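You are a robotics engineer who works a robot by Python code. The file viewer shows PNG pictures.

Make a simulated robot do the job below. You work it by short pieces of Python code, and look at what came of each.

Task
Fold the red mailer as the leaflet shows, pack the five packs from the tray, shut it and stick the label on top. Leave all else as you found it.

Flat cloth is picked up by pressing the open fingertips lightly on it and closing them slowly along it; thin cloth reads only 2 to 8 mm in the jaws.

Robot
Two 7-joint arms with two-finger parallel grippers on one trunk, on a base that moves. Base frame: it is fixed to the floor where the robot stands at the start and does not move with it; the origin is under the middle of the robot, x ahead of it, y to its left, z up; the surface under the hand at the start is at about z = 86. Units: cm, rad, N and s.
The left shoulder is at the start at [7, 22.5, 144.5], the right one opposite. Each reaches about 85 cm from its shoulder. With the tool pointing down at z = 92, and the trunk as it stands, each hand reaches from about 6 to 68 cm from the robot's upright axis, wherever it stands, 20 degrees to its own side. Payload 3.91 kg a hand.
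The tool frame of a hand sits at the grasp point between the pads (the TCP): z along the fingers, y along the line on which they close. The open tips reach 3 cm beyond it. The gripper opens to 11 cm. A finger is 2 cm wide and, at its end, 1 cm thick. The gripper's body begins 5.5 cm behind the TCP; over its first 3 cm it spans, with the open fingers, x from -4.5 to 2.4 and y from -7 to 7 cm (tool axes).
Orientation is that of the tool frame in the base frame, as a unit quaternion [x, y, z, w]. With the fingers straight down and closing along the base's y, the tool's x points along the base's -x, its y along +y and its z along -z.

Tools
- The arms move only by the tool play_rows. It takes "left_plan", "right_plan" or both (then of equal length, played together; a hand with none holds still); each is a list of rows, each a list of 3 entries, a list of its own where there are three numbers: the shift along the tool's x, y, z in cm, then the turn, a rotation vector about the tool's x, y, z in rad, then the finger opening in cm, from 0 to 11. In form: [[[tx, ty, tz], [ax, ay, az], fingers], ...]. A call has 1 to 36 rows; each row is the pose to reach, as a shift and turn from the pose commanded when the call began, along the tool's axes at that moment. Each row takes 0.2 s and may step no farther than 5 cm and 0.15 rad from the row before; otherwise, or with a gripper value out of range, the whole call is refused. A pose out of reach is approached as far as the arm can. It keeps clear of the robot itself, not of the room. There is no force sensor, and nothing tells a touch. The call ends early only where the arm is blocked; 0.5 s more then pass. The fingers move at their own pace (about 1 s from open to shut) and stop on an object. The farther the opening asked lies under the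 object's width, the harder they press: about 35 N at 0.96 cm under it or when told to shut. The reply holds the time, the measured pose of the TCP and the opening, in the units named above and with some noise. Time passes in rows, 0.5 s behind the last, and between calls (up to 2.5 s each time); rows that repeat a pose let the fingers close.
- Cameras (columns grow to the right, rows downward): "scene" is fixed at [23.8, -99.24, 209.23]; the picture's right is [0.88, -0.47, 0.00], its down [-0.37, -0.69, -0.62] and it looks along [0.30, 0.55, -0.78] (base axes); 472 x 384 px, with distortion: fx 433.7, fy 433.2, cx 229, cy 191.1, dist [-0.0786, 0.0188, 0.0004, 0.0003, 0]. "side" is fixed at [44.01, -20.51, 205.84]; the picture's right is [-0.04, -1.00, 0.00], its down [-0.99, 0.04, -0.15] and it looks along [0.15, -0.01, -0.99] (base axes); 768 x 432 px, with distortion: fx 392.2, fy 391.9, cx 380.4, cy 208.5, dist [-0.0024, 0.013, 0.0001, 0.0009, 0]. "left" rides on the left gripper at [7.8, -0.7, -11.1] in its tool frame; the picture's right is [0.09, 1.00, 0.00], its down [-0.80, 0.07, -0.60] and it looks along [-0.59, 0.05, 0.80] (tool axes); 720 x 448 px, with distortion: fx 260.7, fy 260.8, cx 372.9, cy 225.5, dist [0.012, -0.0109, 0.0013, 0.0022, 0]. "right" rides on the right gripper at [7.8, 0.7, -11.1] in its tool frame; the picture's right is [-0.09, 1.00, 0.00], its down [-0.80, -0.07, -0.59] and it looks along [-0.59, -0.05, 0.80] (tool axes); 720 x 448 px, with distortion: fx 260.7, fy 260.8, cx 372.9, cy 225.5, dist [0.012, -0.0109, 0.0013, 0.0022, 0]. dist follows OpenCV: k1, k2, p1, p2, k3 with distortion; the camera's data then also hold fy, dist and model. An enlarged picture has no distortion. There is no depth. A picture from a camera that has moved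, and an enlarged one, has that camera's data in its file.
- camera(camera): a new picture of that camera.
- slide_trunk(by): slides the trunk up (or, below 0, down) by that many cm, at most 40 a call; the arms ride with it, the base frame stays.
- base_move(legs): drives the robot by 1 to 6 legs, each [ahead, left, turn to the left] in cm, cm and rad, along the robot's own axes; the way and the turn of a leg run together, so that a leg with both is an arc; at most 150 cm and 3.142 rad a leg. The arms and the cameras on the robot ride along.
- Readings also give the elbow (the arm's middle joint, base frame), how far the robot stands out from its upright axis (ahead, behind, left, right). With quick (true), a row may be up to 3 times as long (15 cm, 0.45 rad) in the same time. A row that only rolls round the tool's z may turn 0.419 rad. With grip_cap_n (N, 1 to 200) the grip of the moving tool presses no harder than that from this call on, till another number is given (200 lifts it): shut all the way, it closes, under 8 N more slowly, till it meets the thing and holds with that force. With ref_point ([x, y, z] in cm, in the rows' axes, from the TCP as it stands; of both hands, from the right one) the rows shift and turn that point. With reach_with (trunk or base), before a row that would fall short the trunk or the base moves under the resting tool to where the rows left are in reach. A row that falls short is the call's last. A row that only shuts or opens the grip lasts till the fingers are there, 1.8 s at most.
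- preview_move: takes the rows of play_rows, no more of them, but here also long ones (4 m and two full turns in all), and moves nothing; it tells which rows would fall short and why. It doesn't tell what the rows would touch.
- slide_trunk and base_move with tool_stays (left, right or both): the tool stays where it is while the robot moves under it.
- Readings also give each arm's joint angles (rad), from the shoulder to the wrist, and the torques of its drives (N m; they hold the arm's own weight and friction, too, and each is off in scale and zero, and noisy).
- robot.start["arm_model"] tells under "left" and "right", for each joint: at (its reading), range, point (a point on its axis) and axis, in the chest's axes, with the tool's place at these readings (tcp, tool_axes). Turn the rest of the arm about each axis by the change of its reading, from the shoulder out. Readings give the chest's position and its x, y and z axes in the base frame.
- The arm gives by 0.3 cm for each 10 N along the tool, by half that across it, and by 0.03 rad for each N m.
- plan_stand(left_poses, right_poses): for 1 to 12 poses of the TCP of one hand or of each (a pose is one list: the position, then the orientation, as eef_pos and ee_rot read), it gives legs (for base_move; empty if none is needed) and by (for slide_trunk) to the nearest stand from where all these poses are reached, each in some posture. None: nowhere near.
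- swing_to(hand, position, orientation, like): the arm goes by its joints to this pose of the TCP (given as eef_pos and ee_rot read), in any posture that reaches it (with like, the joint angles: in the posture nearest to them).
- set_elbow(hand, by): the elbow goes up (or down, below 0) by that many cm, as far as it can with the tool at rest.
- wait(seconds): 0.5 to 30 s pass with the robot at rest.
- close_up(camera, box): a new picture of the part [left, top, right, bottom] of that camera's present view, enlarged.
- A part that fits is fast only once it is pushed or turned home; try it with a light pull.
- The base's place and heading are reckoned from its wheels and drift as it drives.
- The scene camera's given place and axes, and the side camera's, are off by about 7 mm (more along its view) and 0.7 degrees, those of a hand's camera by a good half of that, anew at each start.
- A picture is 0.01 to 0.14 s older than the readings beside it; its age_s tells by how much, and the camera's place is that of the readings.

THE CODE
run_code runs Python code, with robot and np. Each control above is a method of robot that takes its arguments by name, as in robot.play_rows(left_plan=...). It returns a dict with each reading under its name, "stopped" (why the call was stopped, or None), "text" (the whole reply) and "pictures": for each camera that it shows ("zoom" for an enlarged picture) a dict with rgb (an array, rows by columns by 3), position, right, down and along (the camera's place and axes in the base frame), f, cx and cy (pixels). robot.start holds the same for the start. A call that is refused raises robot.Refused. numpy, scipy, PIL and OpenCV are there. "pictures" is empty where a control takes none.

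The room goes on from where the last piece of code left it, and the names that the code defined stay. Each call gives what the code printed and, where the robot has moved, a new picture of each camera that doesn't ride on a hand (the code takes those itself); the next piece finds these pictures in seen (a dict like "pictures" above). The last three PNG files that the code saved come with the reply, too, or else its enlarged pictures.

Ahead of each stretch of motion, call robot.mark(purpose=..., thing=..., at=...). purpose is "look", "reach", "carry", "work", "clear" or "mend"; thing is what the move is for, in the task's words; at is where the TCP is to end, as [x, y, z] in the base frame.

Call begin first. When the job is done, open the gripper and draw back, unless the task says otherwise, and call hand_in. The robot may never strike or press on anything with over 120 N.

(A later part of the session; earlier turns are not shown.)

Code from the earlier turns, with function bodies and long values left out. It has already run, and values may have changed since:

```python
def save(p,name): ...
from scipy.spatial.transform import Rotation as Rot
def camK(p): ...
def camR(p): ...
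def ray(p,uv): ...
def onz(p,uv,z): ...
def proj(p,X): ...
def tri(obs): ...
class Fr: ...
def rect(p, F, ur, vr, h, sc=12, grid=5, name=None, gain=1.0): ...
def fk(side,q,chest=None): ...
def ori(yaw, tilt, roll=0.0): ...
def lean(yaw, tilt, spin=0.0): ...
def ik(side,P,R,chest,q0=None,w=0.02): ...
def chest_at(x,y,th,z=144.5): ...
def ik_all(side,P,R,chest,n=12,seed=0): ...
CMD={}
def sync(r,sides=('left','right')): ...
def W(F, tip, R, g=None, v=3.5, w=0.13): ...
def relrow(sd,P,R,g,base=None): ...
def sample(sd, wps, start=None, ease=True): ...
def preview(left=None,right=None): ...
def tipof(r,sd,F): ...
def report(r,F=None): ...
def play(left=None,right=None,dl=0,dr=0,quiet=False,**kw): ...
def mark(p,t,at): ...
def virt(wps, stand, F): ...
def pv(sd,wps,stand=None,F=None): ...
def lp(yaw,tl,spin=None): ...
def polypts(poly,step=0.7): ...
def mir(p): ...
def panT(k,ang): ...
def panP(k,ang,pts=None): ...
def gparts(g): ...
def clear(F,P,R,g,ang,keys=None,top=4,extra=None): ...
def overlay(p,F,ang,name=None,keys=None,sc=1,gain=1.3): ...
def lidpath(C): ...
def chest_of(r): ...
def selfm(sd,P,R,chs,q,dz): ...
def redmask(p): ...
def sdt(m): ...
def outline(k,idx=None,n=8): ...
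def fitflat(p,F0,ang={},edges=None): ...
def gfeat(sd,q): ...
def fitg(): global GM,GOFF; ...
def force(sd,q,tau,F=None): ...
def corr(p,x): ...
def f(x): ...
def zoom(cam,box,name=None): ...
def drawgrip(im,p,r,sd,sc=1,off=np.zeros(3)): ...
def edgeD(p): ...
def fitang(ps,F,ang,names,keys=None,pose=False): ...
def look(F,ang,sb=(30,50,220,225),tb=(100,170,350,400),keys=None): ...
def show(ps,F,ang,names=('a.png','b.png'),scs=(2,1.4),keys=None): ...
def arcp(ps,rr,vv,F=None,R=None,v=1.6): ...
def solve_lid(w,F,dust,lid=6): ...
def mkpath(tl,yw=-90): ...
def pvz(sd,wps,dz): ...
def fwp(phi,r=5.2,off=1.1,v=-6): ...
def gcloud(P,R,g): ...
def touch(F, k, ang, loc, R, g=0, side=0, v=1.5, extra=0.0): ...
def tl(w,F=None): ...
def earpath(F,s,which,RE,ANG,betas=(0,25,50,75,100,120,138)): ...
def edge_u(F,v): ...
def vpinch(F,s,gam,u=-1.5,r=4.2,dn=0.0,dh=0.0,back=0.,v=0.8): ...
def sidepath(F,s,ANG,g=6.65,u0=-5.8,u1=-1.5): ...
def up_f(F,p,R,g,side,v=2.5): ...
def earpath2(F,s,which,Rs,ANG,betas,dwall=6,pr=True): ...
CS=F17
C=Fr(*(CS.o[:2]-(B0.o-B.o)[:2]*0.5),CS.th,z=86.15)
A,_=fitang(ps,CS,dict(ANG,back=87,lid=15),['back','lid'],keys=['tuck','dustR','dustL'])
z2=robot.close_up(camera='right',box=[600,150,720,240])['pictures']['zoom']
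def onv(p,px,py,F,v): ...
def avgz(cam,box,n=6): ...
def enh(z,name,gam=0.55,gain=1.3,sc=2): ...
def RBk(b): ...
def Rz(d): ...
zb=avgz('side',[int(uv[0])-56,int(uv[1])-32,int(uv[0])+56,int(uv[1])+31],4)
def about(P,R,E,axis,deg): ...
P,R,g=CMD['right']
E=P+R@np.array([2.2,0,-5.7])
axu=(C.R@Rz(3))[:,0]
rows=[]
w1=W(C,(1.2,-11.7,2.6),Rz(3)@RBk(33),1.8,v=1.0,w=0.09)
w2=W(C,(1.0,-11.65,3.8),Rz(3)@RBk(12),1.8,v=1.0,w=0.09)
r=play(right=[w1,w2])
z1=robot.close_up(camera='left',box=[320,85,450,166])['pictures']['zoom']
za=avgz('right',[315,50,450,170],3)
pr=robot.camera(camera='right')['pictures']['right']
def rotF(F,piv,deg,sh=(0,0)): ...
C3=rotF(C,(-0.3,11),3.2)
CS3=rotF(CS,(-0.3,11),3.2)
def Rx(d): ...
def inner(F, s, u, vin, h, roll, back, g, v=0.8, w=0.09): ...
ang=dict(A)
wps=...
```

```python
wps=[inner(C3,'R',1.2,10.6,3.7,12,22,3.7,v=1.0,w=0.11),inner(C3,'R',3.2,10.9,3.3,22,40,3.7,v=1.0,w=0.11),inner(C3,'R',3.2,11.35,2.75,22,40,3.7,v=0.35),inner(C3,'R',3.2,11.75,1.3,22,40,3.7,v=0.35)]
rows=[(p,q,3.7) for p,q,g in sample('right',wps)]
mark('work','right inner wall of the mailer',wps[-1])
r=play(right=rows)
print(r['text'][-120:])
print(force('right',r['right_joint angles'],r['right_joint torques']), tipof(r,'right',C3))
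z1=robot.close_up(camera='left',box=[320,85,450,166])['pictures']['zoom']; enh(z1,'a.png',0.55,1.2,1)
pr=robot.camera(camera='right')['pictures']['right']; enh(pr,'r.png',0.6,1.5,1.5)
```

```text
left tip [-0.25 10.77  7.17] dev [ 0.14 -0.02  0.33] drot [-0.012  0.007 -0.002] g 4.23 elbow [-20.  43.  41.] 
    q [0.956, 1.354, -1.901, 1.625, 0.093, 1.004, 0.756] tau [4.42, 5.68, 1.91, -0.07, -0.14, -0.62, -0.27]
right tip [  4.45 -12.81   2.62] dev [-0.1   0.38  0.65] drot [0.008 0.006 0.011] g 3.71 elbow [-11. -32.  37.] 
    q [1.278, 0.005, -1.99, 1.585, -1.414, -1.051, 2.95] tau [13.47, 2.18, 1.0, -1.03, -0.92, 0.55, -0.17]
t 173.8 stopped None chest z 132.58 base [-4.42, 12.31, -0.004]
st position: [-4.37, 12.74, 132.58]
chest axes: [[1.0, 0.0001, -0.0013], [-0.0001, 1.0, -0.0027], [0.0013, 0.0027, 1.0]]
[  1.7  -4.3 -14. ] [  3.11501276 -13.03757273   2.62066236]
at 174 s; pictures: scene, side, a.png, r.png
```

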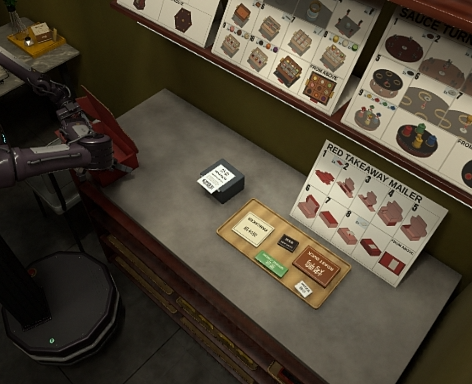

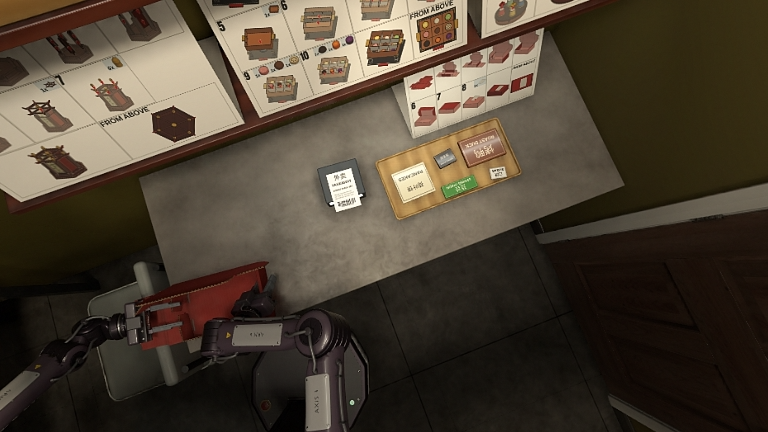

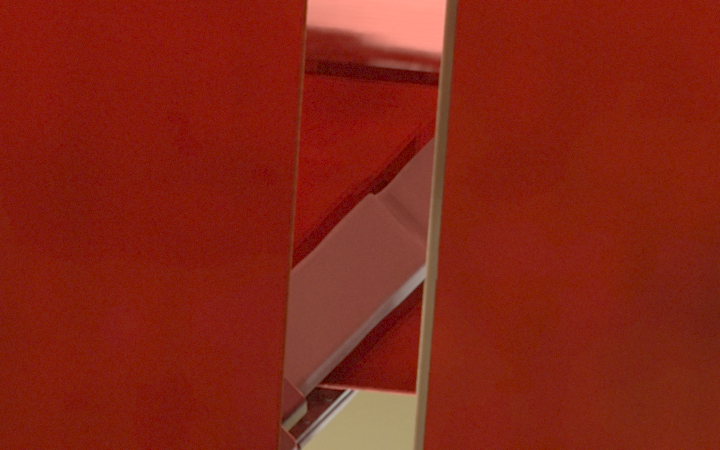

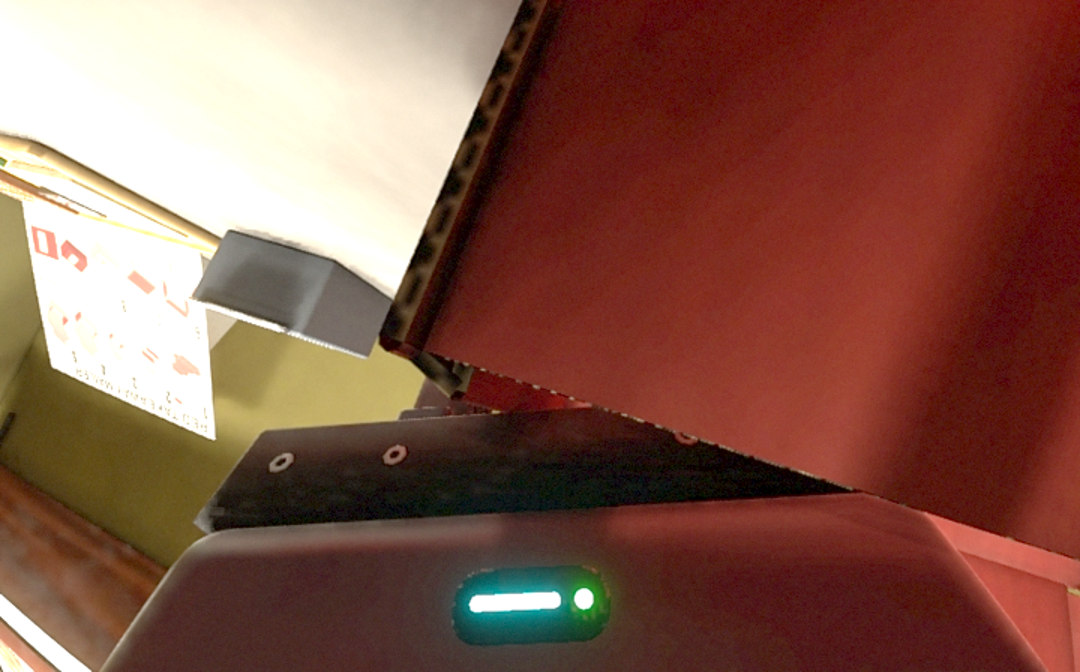

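```python
za=avgz('right',[230,205,350,280],4); enh(za,'a.png',0.5,1.8,2)
z1=avgz('left',[320,70,440,145],4); enh(z1,'b.png',0.55,1.2,2)
print(r['text'])
```

```text
t: 173.8
left_eef_pos: [33.24, 38.53, 94.06]
left_ee_rot: [0.507, 0.606, -0.397, 0.468]
left_gripper_width: 4.23
left_joint angles: [0.956, 1.354, -1.901, 1.625, 0.093, 1.004, 0.756]
left_joint torques: [4.42, 5.68, 1.91, -0.07, -0.14, -0.62, -0.27]
left_elbow: [9.22, 63.92, 127.45]
right_eef_pos: [40.39, 13.62, 90.92]
right_ee_rot: [-0.175, 0.91, -0.134, 0.352]
right_gripper_width: 3.71
right_joint angles: [1.278, 0.005, -1.99, 1.585, -1.414, -1.051, 2.95]
right_joint torques: [13.47, 2.18, 1.0, -1.03, -0.92, 0.55, -0.17]
right_elbow: [30.79, -8.59, 123.21]
right joints allow a turn about the tool's z of: [3.665, -2.269]
trunk travel left (down, up): [-82.0, 12.0]
robot x, y, heading: [-4.42, 12.31, -0.004]
stands out: [48.2, 26.5, 57.9, 28.5]
chest position: [-4.37, 12.74, 132.58]
chest axes: [[1.0, 0.0001, -0.0013], [-0.0001, 1.0, -0.0027], [0.0013, 0.0027, 1.0]]
at 174 s; pictures: a.png, b.png
```

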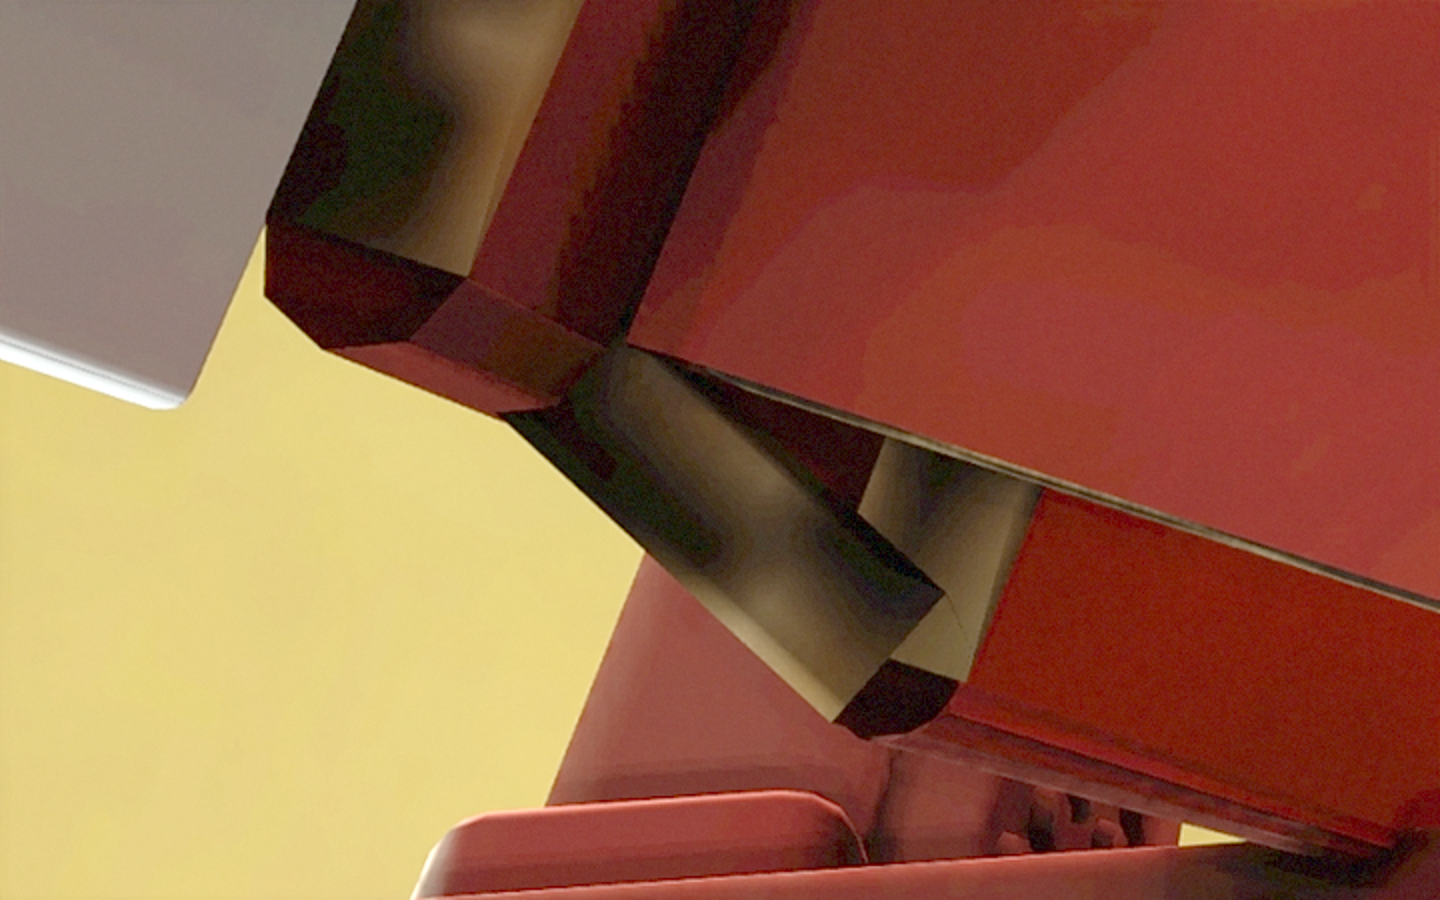

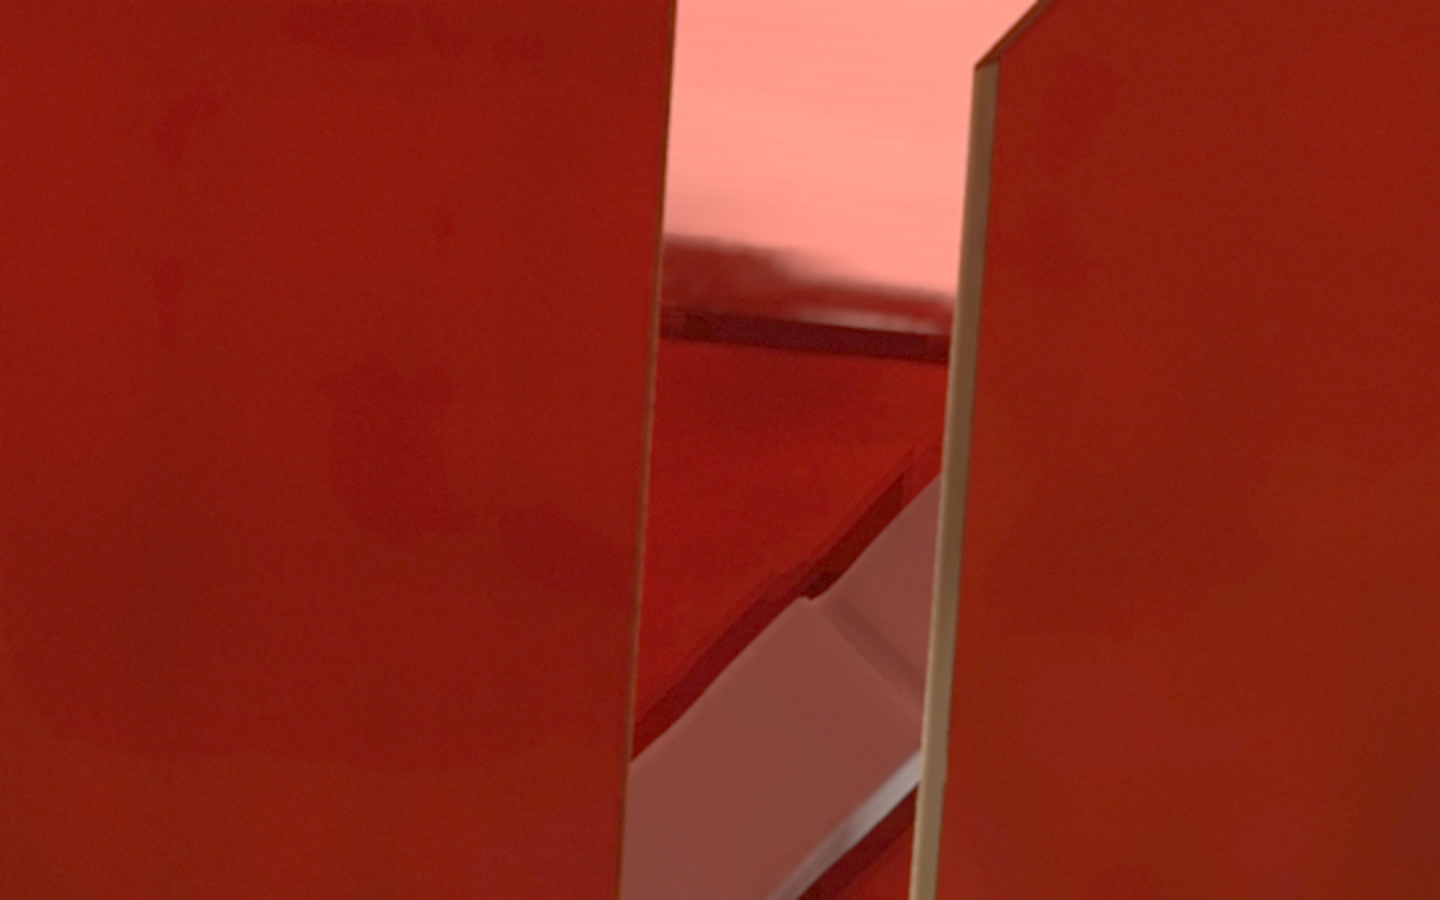

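```python
P,R,g=CMD['right']
E=P+R@np.array([2.2,-0.5,-5.7]); axu=C3.R[:,0]
rows=[]
for d,dz in [(-2,0),(-5,0),(-8,0),(-8,0.0),(-8,0.3),(-8,0.6),(-8,0.9),(-8,1.2)]:
    p,q=about(P,R,E,axu,d); rows.append((p+C3.R@np.array([0,-0.3*dz,-dz]),q,3.7))
print([C3.l(p[0]+3*p[1][:,2]).round(2) for p in rows[2:]])
r=play(right=rows)
print(r['text'][-120:])
print(force('right',r['right_joint angles'],r['right_joint torques']), tipof(r,'right',C3))
z1=avgz('left',[320,70,440,145],2); enh(z1,'b.png',0.55,1.2,1.5)
pr=robot.camera(camera='right')['pictures']['right']; enh(pr,'r.png',0.6,1.5,1.5)
```

```text
[array([  3.2 , -14.15,   2.25]), array([  3.2 , -14.15,   2.25]), array([  3.2 , -14.24,   1.95]), array([  3.2 , -14.33,   1.65]), array([  3.2 , -14.42,   1.35]), array([  3.2 , -14.51,   1.05])]
left tip [-0.23 10.87  7.14] dev [0.16 0.08 0.32] drot [-0.006  0.002 -0.002] g 4.21 elbow [-20.  43.  41.] 
    q [0.958, 1.353, -1.899, 1.623, 0.093, 1.002, 0.759] tau [4.03, 5.51, 1.72, 0.4, -0.17, -0.09, -0.24]
right tip [  4.4  -13.38   2.35] dev [-0.21  0.84  1.34] drot [0.021 0.009 0.007] g 3.81 elbow [-19. -37.  26.] 
    q [0.784, 0.229, -1.48, 1.606, -1.016, -1.593, 1.986] tau [5.29, 6.72, -0.07, -5.54, -0.78, 0.62, -0.05]
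t 176.8 stopped None chest z 132.58 base [-4.42, 12.3, -0.004]
chest position: [-4.67, 12.9, 132.58]
chest axes: [[1.0, 0.0001, 0.0013], [-0.0001, 1.0, -0.003], [-0.0013, 0.003, 1.0]]
[  2.4 -10.3 -26.2] [  3.02993409 -13.60894689   2.35101983]
at 177 s; pictures: scene, side, b.png, r.png
```

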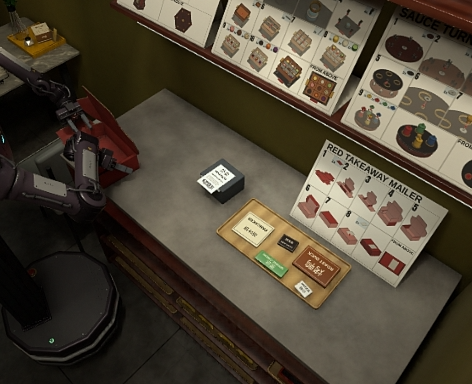

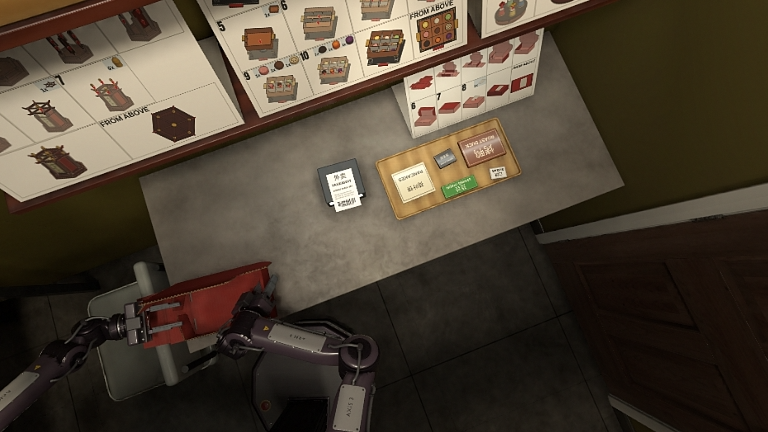

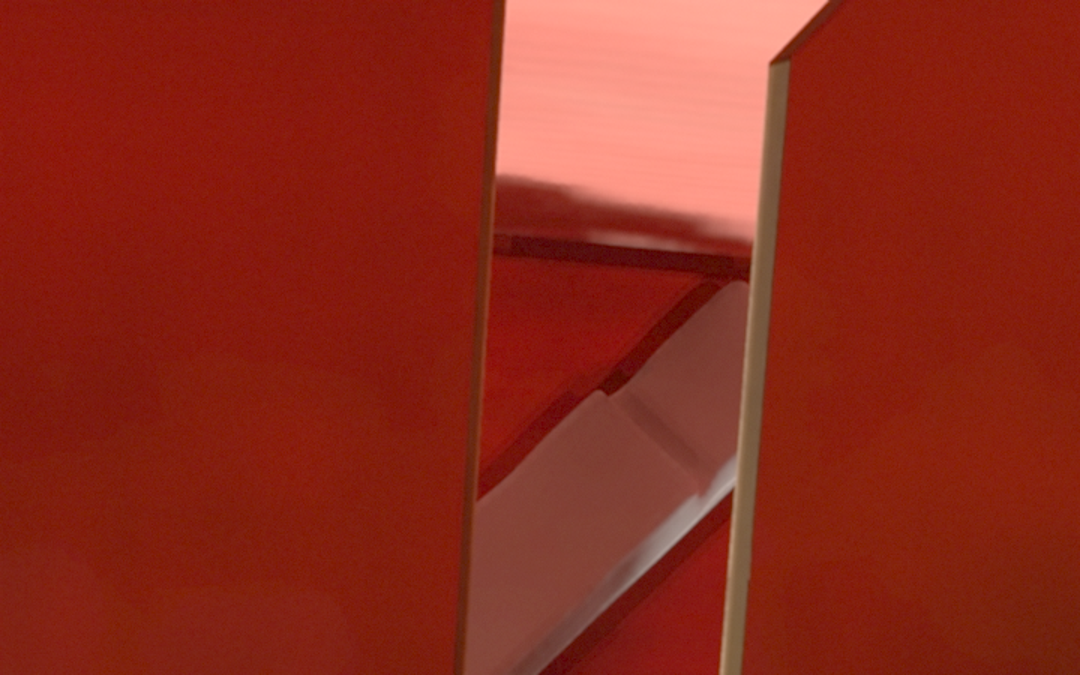

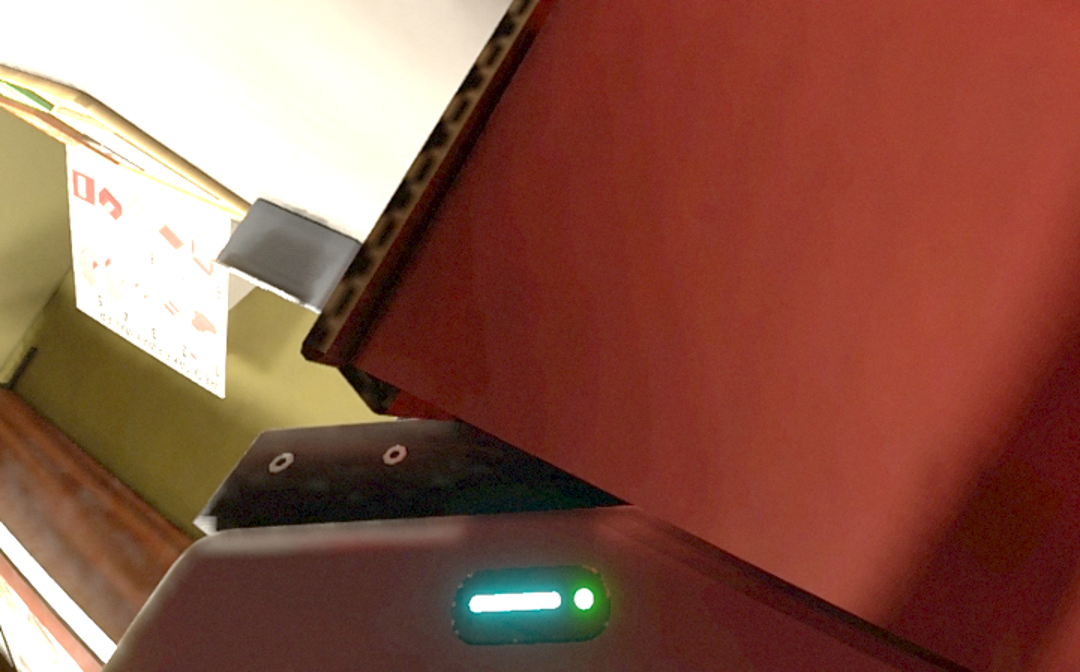

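```python
print(list(r.keys()))
print(r['text'])
print([C.l(onz(z2,x,y,86.35)).round(2) for x,y in [(310,326),(337,323),(450,175),(480,172)]])
zb=avgz('side',[120,250,290,360],2); enh(zb,'b.png',0.6,1.5,2)
za=avgz('scene',[45,100,160,195],2); enh(za,'a.png',0.6,1.5,2.5)
```

```text
['stopped', 'text', 't', 'left_eef_pos', 'left_ee_rot', 'left_gripper_width', 'left_joint angles', 'left_joint torques', 'left_elbow', 'right_eef_pos', 'right_ee_rot', 'right_gripper_width', 'right_joint angles', 'right_joint torques', 'right_elbow', "right joints allow a turn about the tool's z of", 'trunk travel left (down, up)', 'robot x, y, heading', 'stands out', 'chest position', 'chest axes', 'pictures']
t: 176.8
left_eef_pos: [33.24, 38.63, 94.05]
left_ee_rot: [0.509, 0.606, -0.394, 0.467]
left_gripper_width: 4.21
left_joint angles: [0.958, 1.353, -1.899, 1.623, 0.093, 1.002, 0.759]
left_joint torques: [4.03, 5.51, 1.72, 0.4, -0.17, -0.09, -0.24]
left_elbow: [9.06, 63.82, 127.33]
right_eef_pos: [40.38, 13.31, 90.53]
right_ee_rot: [-0.193, 0.895, -0.193, 0.353]
right_gripper_width: 3.81
right_joint angles: [0.784, 0.229, -1.48, 1.606, -1.016, -1.593, 1.986]
right_joint torques: [5.29, 6.72, -0.07, -5.54, -0.78, 0.62, -0.05]
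right_elbow: [23.69, -15.03, 111.94]
right joints allow a turn about the tool's z of: [2.967, -5.411]
trunk travel left (down, up): [-82.0, 12.0]
robot x, y, heading: [-4.42, 12.3, -0.004]
stands out: [48.2, 26.5, 57.9, 33.0]
chest position: [-4.67, 12.9, 132.58]
chest axes: [[1.0, 0.0001, 0.0013], [-0.0001, 1.0, -0.003], [-0.0013, 0.003, 1.0]]
Traceback (most recent call last):
  File "code102", line 3, in <module>
    print([C.l(onz(z2,x,y,86.35)).round(2) for x,y in [(310,326),(337,323),(450,175),(480,172)]])
               ~~~^^^^^^^^^^^^^^
TypeError: onz() takes 3 positional arguments but 4 were given
at 177 s; pictures: none, as the robot has not moved
```

```python
print([C.l(onz(z2,(x,y),86.35)).round(2) for x,y in [(310,326),(337,323),(450,175),(480,172)]])
zb=avgz('side',[120,250,290,360],2); enh(zb,'b.png',0.6,1.5,2)
za=avgz('scene',[45,100,160,195],2); enh(za,'a.png',0.6,1.5,2.5)
```

```text
[array([ 5.38, 11.72,  0.2 ]), array([ 5.35, 12.15,  0.2 ]), array([ 2.1 , 11.67,  0.2 ]), array([ 2.08, 12.1 ,  0.2 ])]
at 177 s; pictures: b.png, a.png
```

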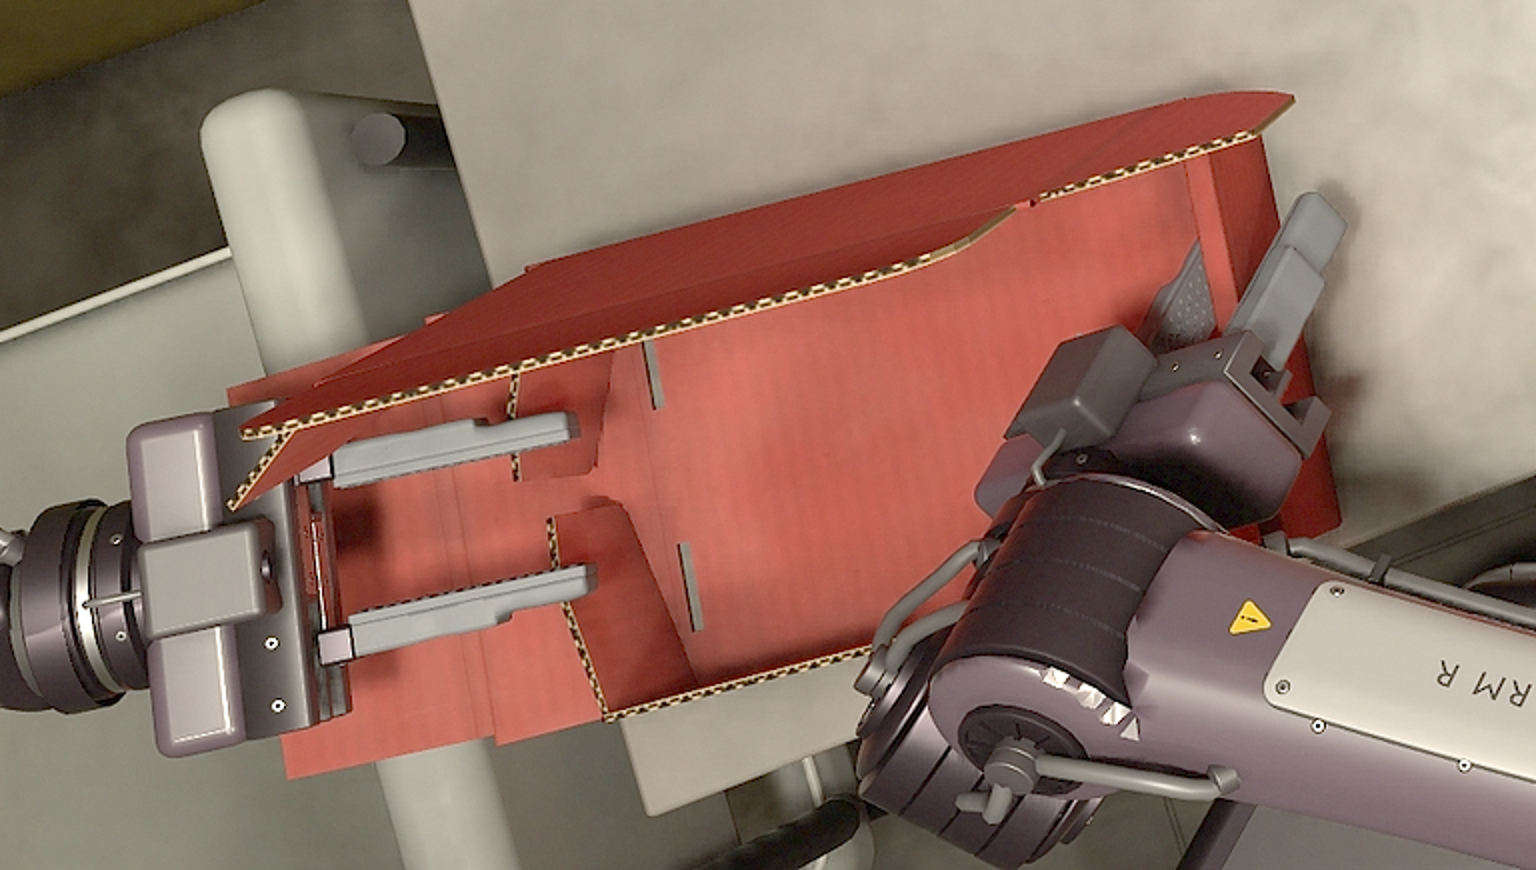

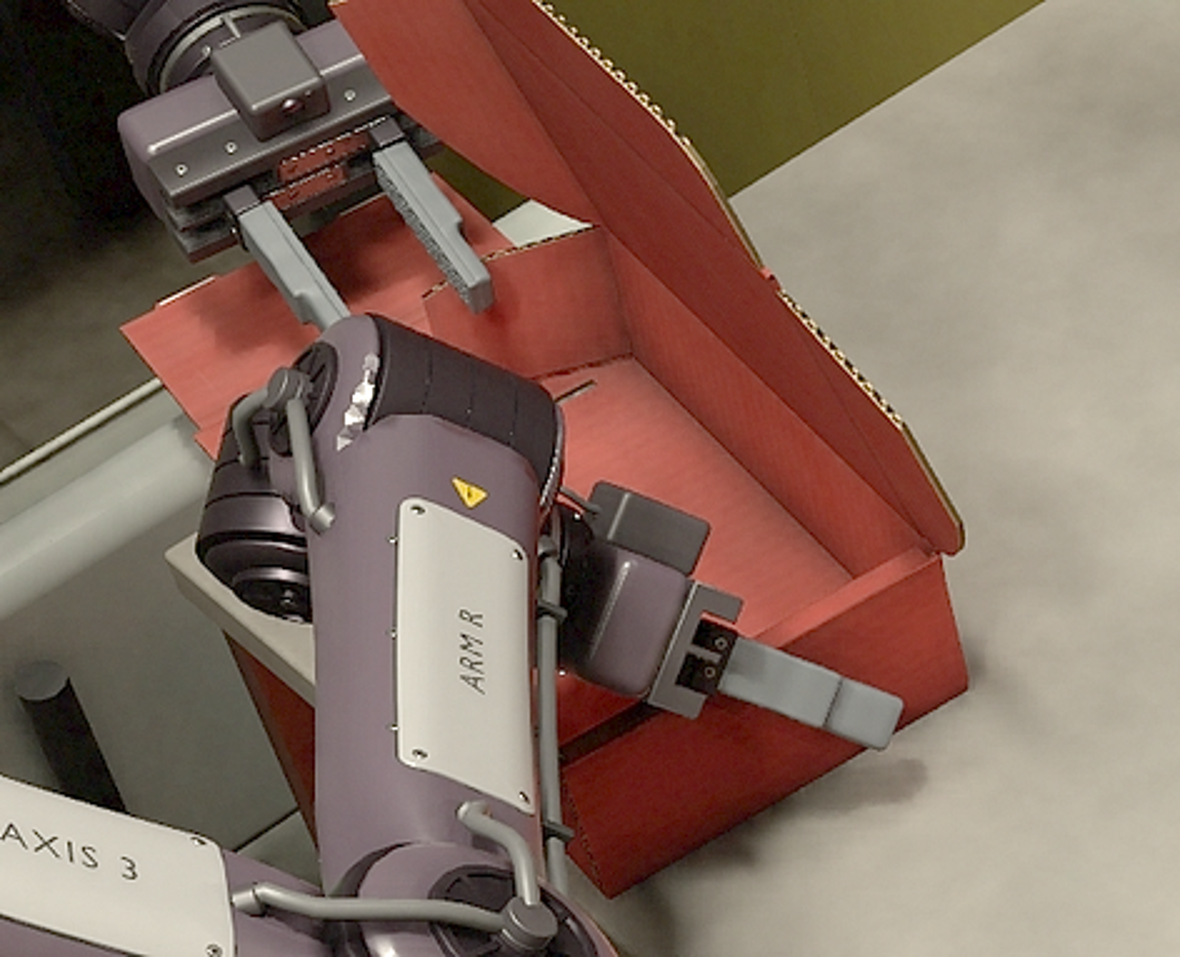

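```python
def pt(z,xy,h,F,sc=2): return F.l(onz(z,((xy[0]+0.5)/sc-0.5,(xy[1]+0.5)/sc-0.5),86.15+h)).round(2)
for xy,h in [((1340,523),0.1),((1258,137),0.1),((685,545),.25),((697,630),.25),((658,408),.25),((610,718),7.3),((868,650),7.3),((1190,165),7.6),((1213,305),7.6),((290,778),0.25),((498,745),0.25)]:
    print(xy,pt(zb,xy,h,CS3))
```

```text
(1340, 523) [ -8.27 -13.17   0.1 ]
(1258, 137) [  6.5  -13.41   0.1 ]
(685, 545) [-2.51 10.56  0.25]
(697, 630) [-5.65 10.73  0.25]
(658, 408) [ 2.67 10.55  0.25]
(610, 718) [-7.61 10.87  7.3 ]
(868, 650) [-7.76  1.73  7.3 ]
(1190, 165) [  5.57 -12.91   7.6 ]
(1213, 305) [  0.57 -12.61   7.6 ]
(290, 778) [-6.83 26.26  0.25]
(498, 745) [-7.72 18.64  0.25]
at 177 s; pictures: none, as the robot has not moved
```

```python
C4=rotF(C3,(0,0),-0.9,(-0.05,-0.97)); CS4=rotF(CS3,(0,0),-0.9,(-0.05,-0.97))
w1=inner(C4,'R',3.2,10.95,3.2,20,40,3.0,v=0.7,w=0.08); w2=W(C4,(3.0,-11.6,2.8),RBk(36),2.0,v=0.9,w=0.1); w3=W(C4,(3.0,-11.68,0.6),RBk(36),2.0,v=0.5)
print(pv('right',[w1,w2,w3]))
rows=[(p,q,2.0 if i>1 else 3.7) for i,(p,q,g) in enumerate(sample('right',[w1,w2,w3]))]
mark('work','right inner wall of the mailer',w3)
r=play(right=rows)
print(force('right',r['right_joint angles'],r['right_joint torques']), tipof(r,'right',C4))
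z1=avgz('left',[320,70,440,145],2); enh(z1,'a.png',0.55,1.2,1)
pr=robot.camera(camera='right')['pictures']['right']; enh(pr,'r.png',0.6,1.5,1.5)
P,R,g=CMD['right']
r=play(right=[(P,R,0.4)]*3)
print(r['text'])
print(force('right',r['right_joint angles'],r['right_joint torques']), tipof(r,'right',C4))
z1=avgz('left',[320,70,440,145],2); enh(z1,'b.png',0.55,1.2,1)
```

```text
every row is in reach
left tip [-0.36 10.74  7.07] dev [ 0.02 -0.05  0.24] drot [-0.01   0.004  0.   ] g 4.23 elbow [-20.  43.  41.] 
    q [0.956, 1.353, -1.901, 1.62, 0.093, 1.009, 0.757] tau [4.64, 5.51, 1.9, 0.17, -0.07, -0.34, -0.22]
right tip [  3.94 -12.28   1.66] dev [-0.1   0.17  1.09] drot [0.009 0.018 0.008] g 1.98 elbow [-20. -44.  29.] 
    q [0.904, 0.478, -1.55, 1.808, -0.724, -1.082, 2.084] tau [6.32, 1.94, -0.47, -2.47, -0.89, 0.2, -0.06]
t 180.1 stopped None chest z 132.58 base [-4.42, 12.3, -0.004]
[  3.3   0.3 -24.1] [  2.86045926 -11.4647573    1.66161365]
left tip [-0.32 10.72  7.07] dev [ 0.09 -0.07  0.24] drot [-0.009  0.006 -0.007] g 4.24 elbow [-20.  43.  41.] 
    q [0.956, 1.351, -1.901, 1.618, 0.093, 1.011, 0.759] tau [4.78, 5.88, 2.12, 0.32, 0.06, -0.44, -0.28]
right tip [  3.98 -12.74   1.59] dev [-0.06 -0.26  1.02] drot [ 0.006  0.021 -0.002] g 0.95 elbow [-20. -45.  29.] 
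    q [0.897, 0.48, -1.536, 1.805, -0.742, -1.086, 2.089] tau [5.98, -0.82, -1.62, -0.93, 0.35, 0.78, -0.39]
t 181.2 stopped None chest z 132.54 base [-4.42, 12.29, -0.004]
t: 181.2
left_eef_pos: [33.2, 38.47, 93.97]
left_ee_rot: [0.509, 0.605, -0.397, 0.466]
left_gripper_width: 4.24
left_joint angles: [0.956, 1.351, -1.901, 1.618, 0.093, 1.011, 0.759]
left_joint torques: [4.78, 5.88, 2.12, 0.32, 0.06, -0.44, -0.28]
left_elbow: [9.16, 63.65, 127.05]
right_eef_pos: [40.3, 12.87, 90.2]
right_ee_rot: [-0.1, 0.949, 0.035, 0.297]
right_gripper_width: 0.95
right_joint angles: [0.897, 0.48, -1.536, 1.805, -0.742, -1.086, 2.089]
right_joint torques: [5.98, -0.82, -1.62, -0.93, 0.35, 0.78, -0.39]
right_elbow: [24.05, -22.3, 115.31]
right joints allow a turn about the tool's z of: [3.316, -6.283]
trunk travel left (down, up): [-82.0, 12.0]
robot x, y, heading: [-4.42, 12.29, -0.004]
stands out: [47.5, 26.5, 57.5, 40.6]
chest position: [-4.48, 12.46, 132.54]
chest axes: [[1.0, -0.0002, 0.0003], [0.0002, 1.0, -0.0001], [-0.0003, 0.0001, 1.0]]
[  6.2   6.  -25.9] [  2.88155066 -11.92446743   1.58658522]
at 181 s; pictures: scene, side, a.png, r.png, b.png
```

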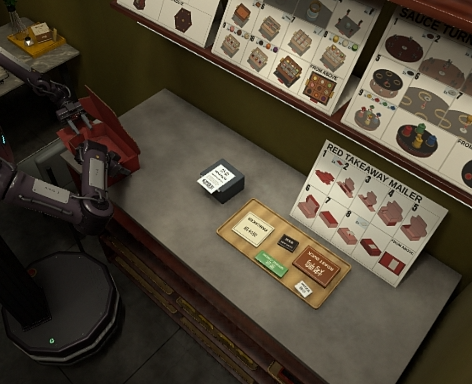

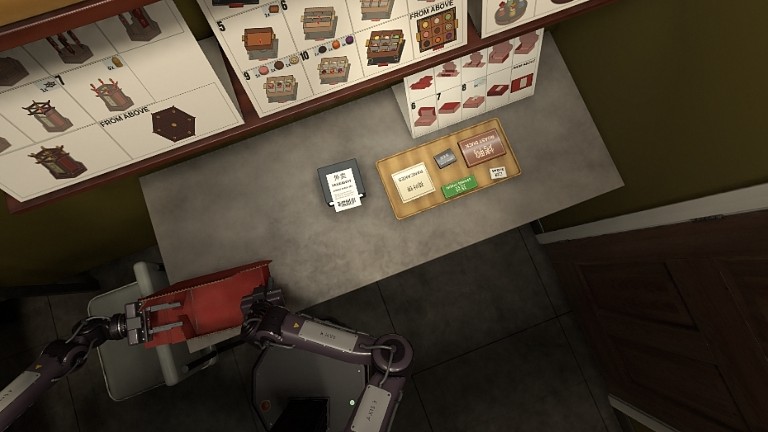

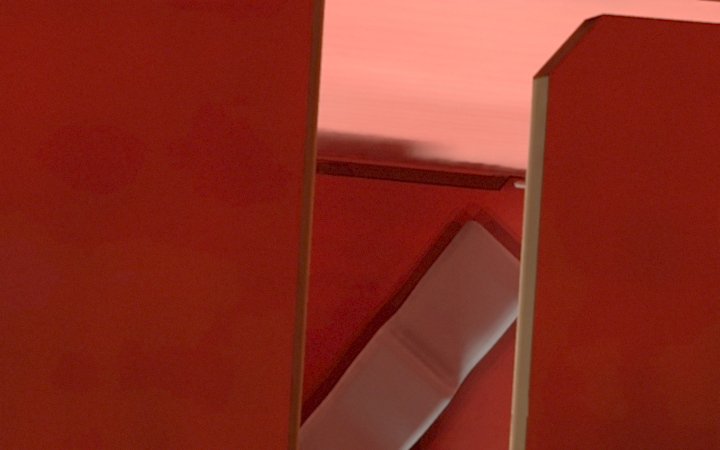

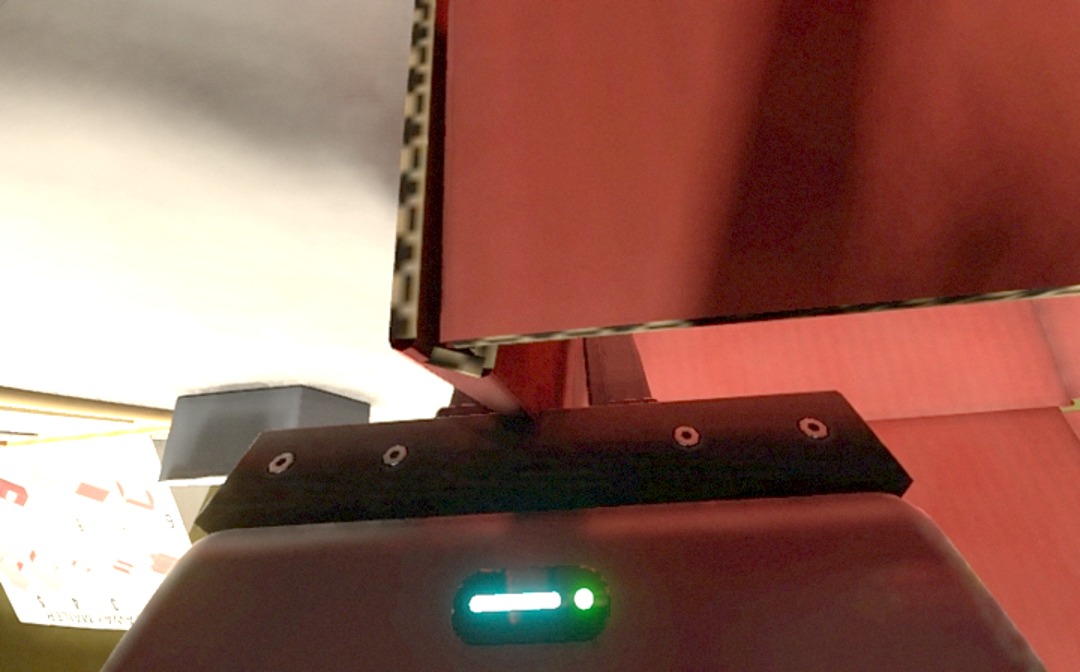

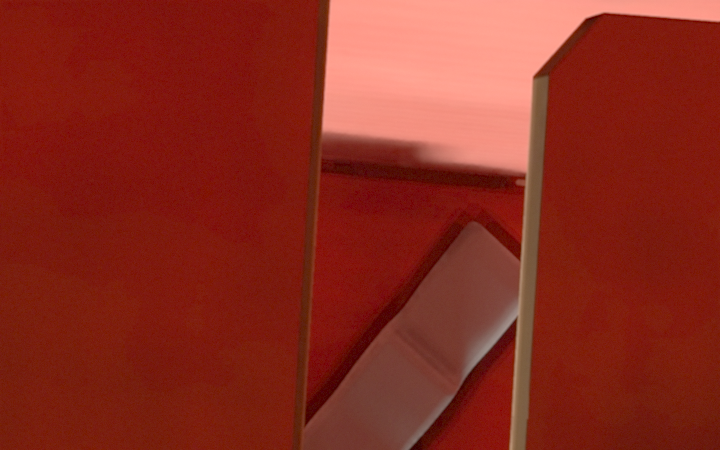

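```python
z1=avgz('left',[375,88,423,118],5); enh(z1,'a.png',0.55,1.3,2)
za=avgz('right',[250,205,370,280],3); enh(za,'b.png',0.5,1.6,1.5)
print(z1['f'])
```

```text
3587.0
at 181 s; pictures: a.png, b.png
```

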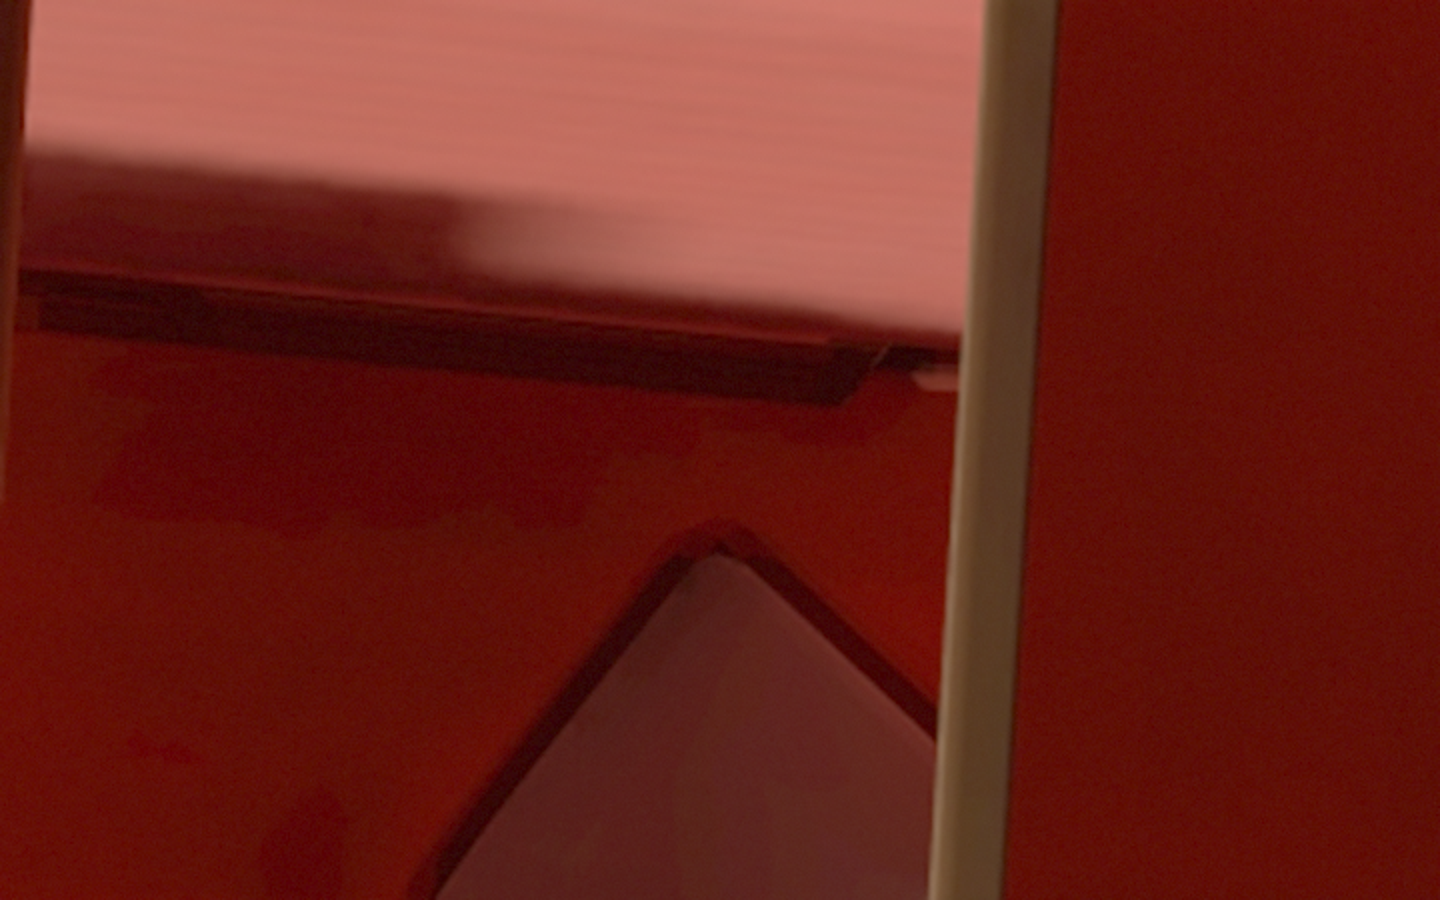

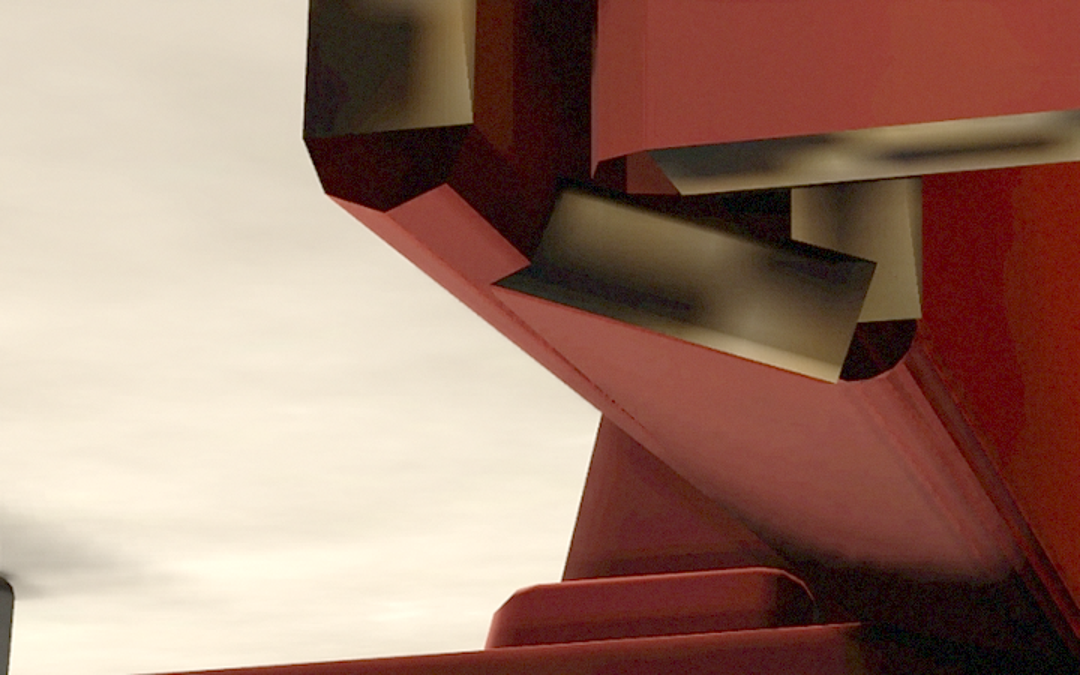

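```python
w3=W(C4,(3.0,-11.9,0.6),RBk(36),0.0); w4=W(C4,(3.0,-11.9,-0.8),RBk(37),0.55,v=0.3)
r=play(right=[(w3['P'],w3['R'],0.0)]*3,quiet=True); print(r['right_gripper_width'],force('right',r['right_joint angles'],r['right_joint torques']))
z1=avgz('left',[375,88,423,118],2); enh(z1,'a.png',0.55,1.3,1)
rows=[(w3['P'],w3['R'],0.55)]*2+[(p,q,0.55) for p,q,g in sample('right',[w4])]
r=play(right=rows)
print(r['text'])
print(force('right',r['right_joint angles'],r['right_joint torques']), tipof(r,'right',C4))
z1=avgz('left',[375,88,423,118],3); enh(z1,'b.png',0.55,1.3,1)
za=avgz('right',[250,205,370,280],2); enh(za,'c.png',0.5,1.6,1)
```

```text
0.86 [  1.9   2.  -23.3]
STOPPED t: 184.3
left_eef_pos: [33.63, 38.95, 94.05]
left_ee_rot: [0.508, 0.607, -0.395, 0.465]
left_gripper_width: 4.22
left_joint angles: [0.965, 1.36, -1.899, 1.623, 0.08, 1.009, 0.756]
left_joint torques: [6.25, 6.0, 2.6, 2.1, 0.33, 0.53, -0.19]
left_elbow: [8.9, 63.89, 127.23]
right_eef_pos: [40.82, 13.12, 90.37]
right_ee_rot: [-0.092, 0.951, 0.043, 0.291]
right_gripper_width: 0.97
right_joint angles: [0.88, 0.487, -1.503, 1.805, -0.747, -1.072, 2.087]
right_joint torques: [15.02, -0.88, 3.83, 2.77, 1.18, 0.09, 0.5]
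right_elbow: [23.65, -22.6, 115.04]
right joints allow a turn about the tool's z of: [3.316, -6.283]
trunk travel left (down, up): [-82.0, 12.0]
robot x, y, heading: [-4.39, 12.33, -0.002]
stands out: [47.9, 26.5, 57.8, 40.7]
chest position: [-4.05, 12.77, 132.49]
chest axes: [[1.0, 0.001, -0.0028], [-0.001, 1.0, -0.0016], [0.0028, 0.0016, 1.0]]
stopped in row 8 (right hand): the arm was blocked; the commanded pose is now the measured one
left tip [ 0.2  11.12  7.14] dev [0.59 0.32 0.32] drot [-0.004  0.007 -0.002] g 4.22 elbow [-20.  43.  41.] 
    q [0.965, 1.36, -1.899, 1.623, 0.08, 1.009, 0.756] tau [6.25, 6.0, 2.6, 2.1, 0.33, 0.53, -0.19]
right tip [  4.5  -12.55   1.74] dev [0.53 0.12 2.62] drot [ 0.027  0.05  -0.012] g 0.97 elbow [-20. -45.  29.] 
    q [0.88, 0.487, -1.503, 1.805, -0.747, -1.072, 2.087] tau [15.02, -0.88, 3.83, 2.77, 1.18, 0.09, 0.5]
t 184.3 stopped stopped in row 8 (right hand): the arm was blocked; the commanded pose is now the measured one chest z 132.49 base [-4.39, 12.33, -0.002]
t: 184.3
left_eef_pos: [33.63, 38.95, 94.05]
left_ee_rot: [0.508, 0.607, -0.395, 0.465]
left_gripper_width: 4.22
left_joint angles: [0.965, 1.36, -1.899, 1.623, 0.08, 1.009, 0.756]
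left_joint torques: [6.25, 6.0, 2.6, 2.1, 0.33, 0.53, -0.19]
left_elbow: [8.9, 63.89, 127.23]
right_eef_pos: [40.82, 13.12, 90.37]
right_ee_rot: [-0.092, 0.951, 0.043, 0.291]
right_gripper_width: 0.97
right_joint angles: [0.88, 0.487, -1.503, 1.805, -0.747, -1.072, 2.087]
right_joint torques: [15.02, -0.88, 3.83, 2.77, 1.18, 0.09, 0.5]
right_elbow: [23.65, -22.6, 115.04]
right joints allow a turn about the tool's z of: [3.316, -6.283]
trunk travel left (down, up): [-82.0, 12.0]
robot x, y, heading: [-4.39, 12.33, -0.002]
stands out: [47.9, 26.5, 57.8, 40.7]
chest position: [-4.05, 12.77, 132.49]
chest axes: [[1.0, 0.001, -0.0028], [-0.001, 1.0, -0.0016], [0.0028, 0.0016, 1.0]]
stopped in row 8 (right hand): the arm was blocked; the commanded pose is now the measured one
[ 4.2  4.1 -8.2] [  3.41731438 -11.755773     1.73949429]
at 184 s; pictures: scene, side, a.png, b.png, c.png
```

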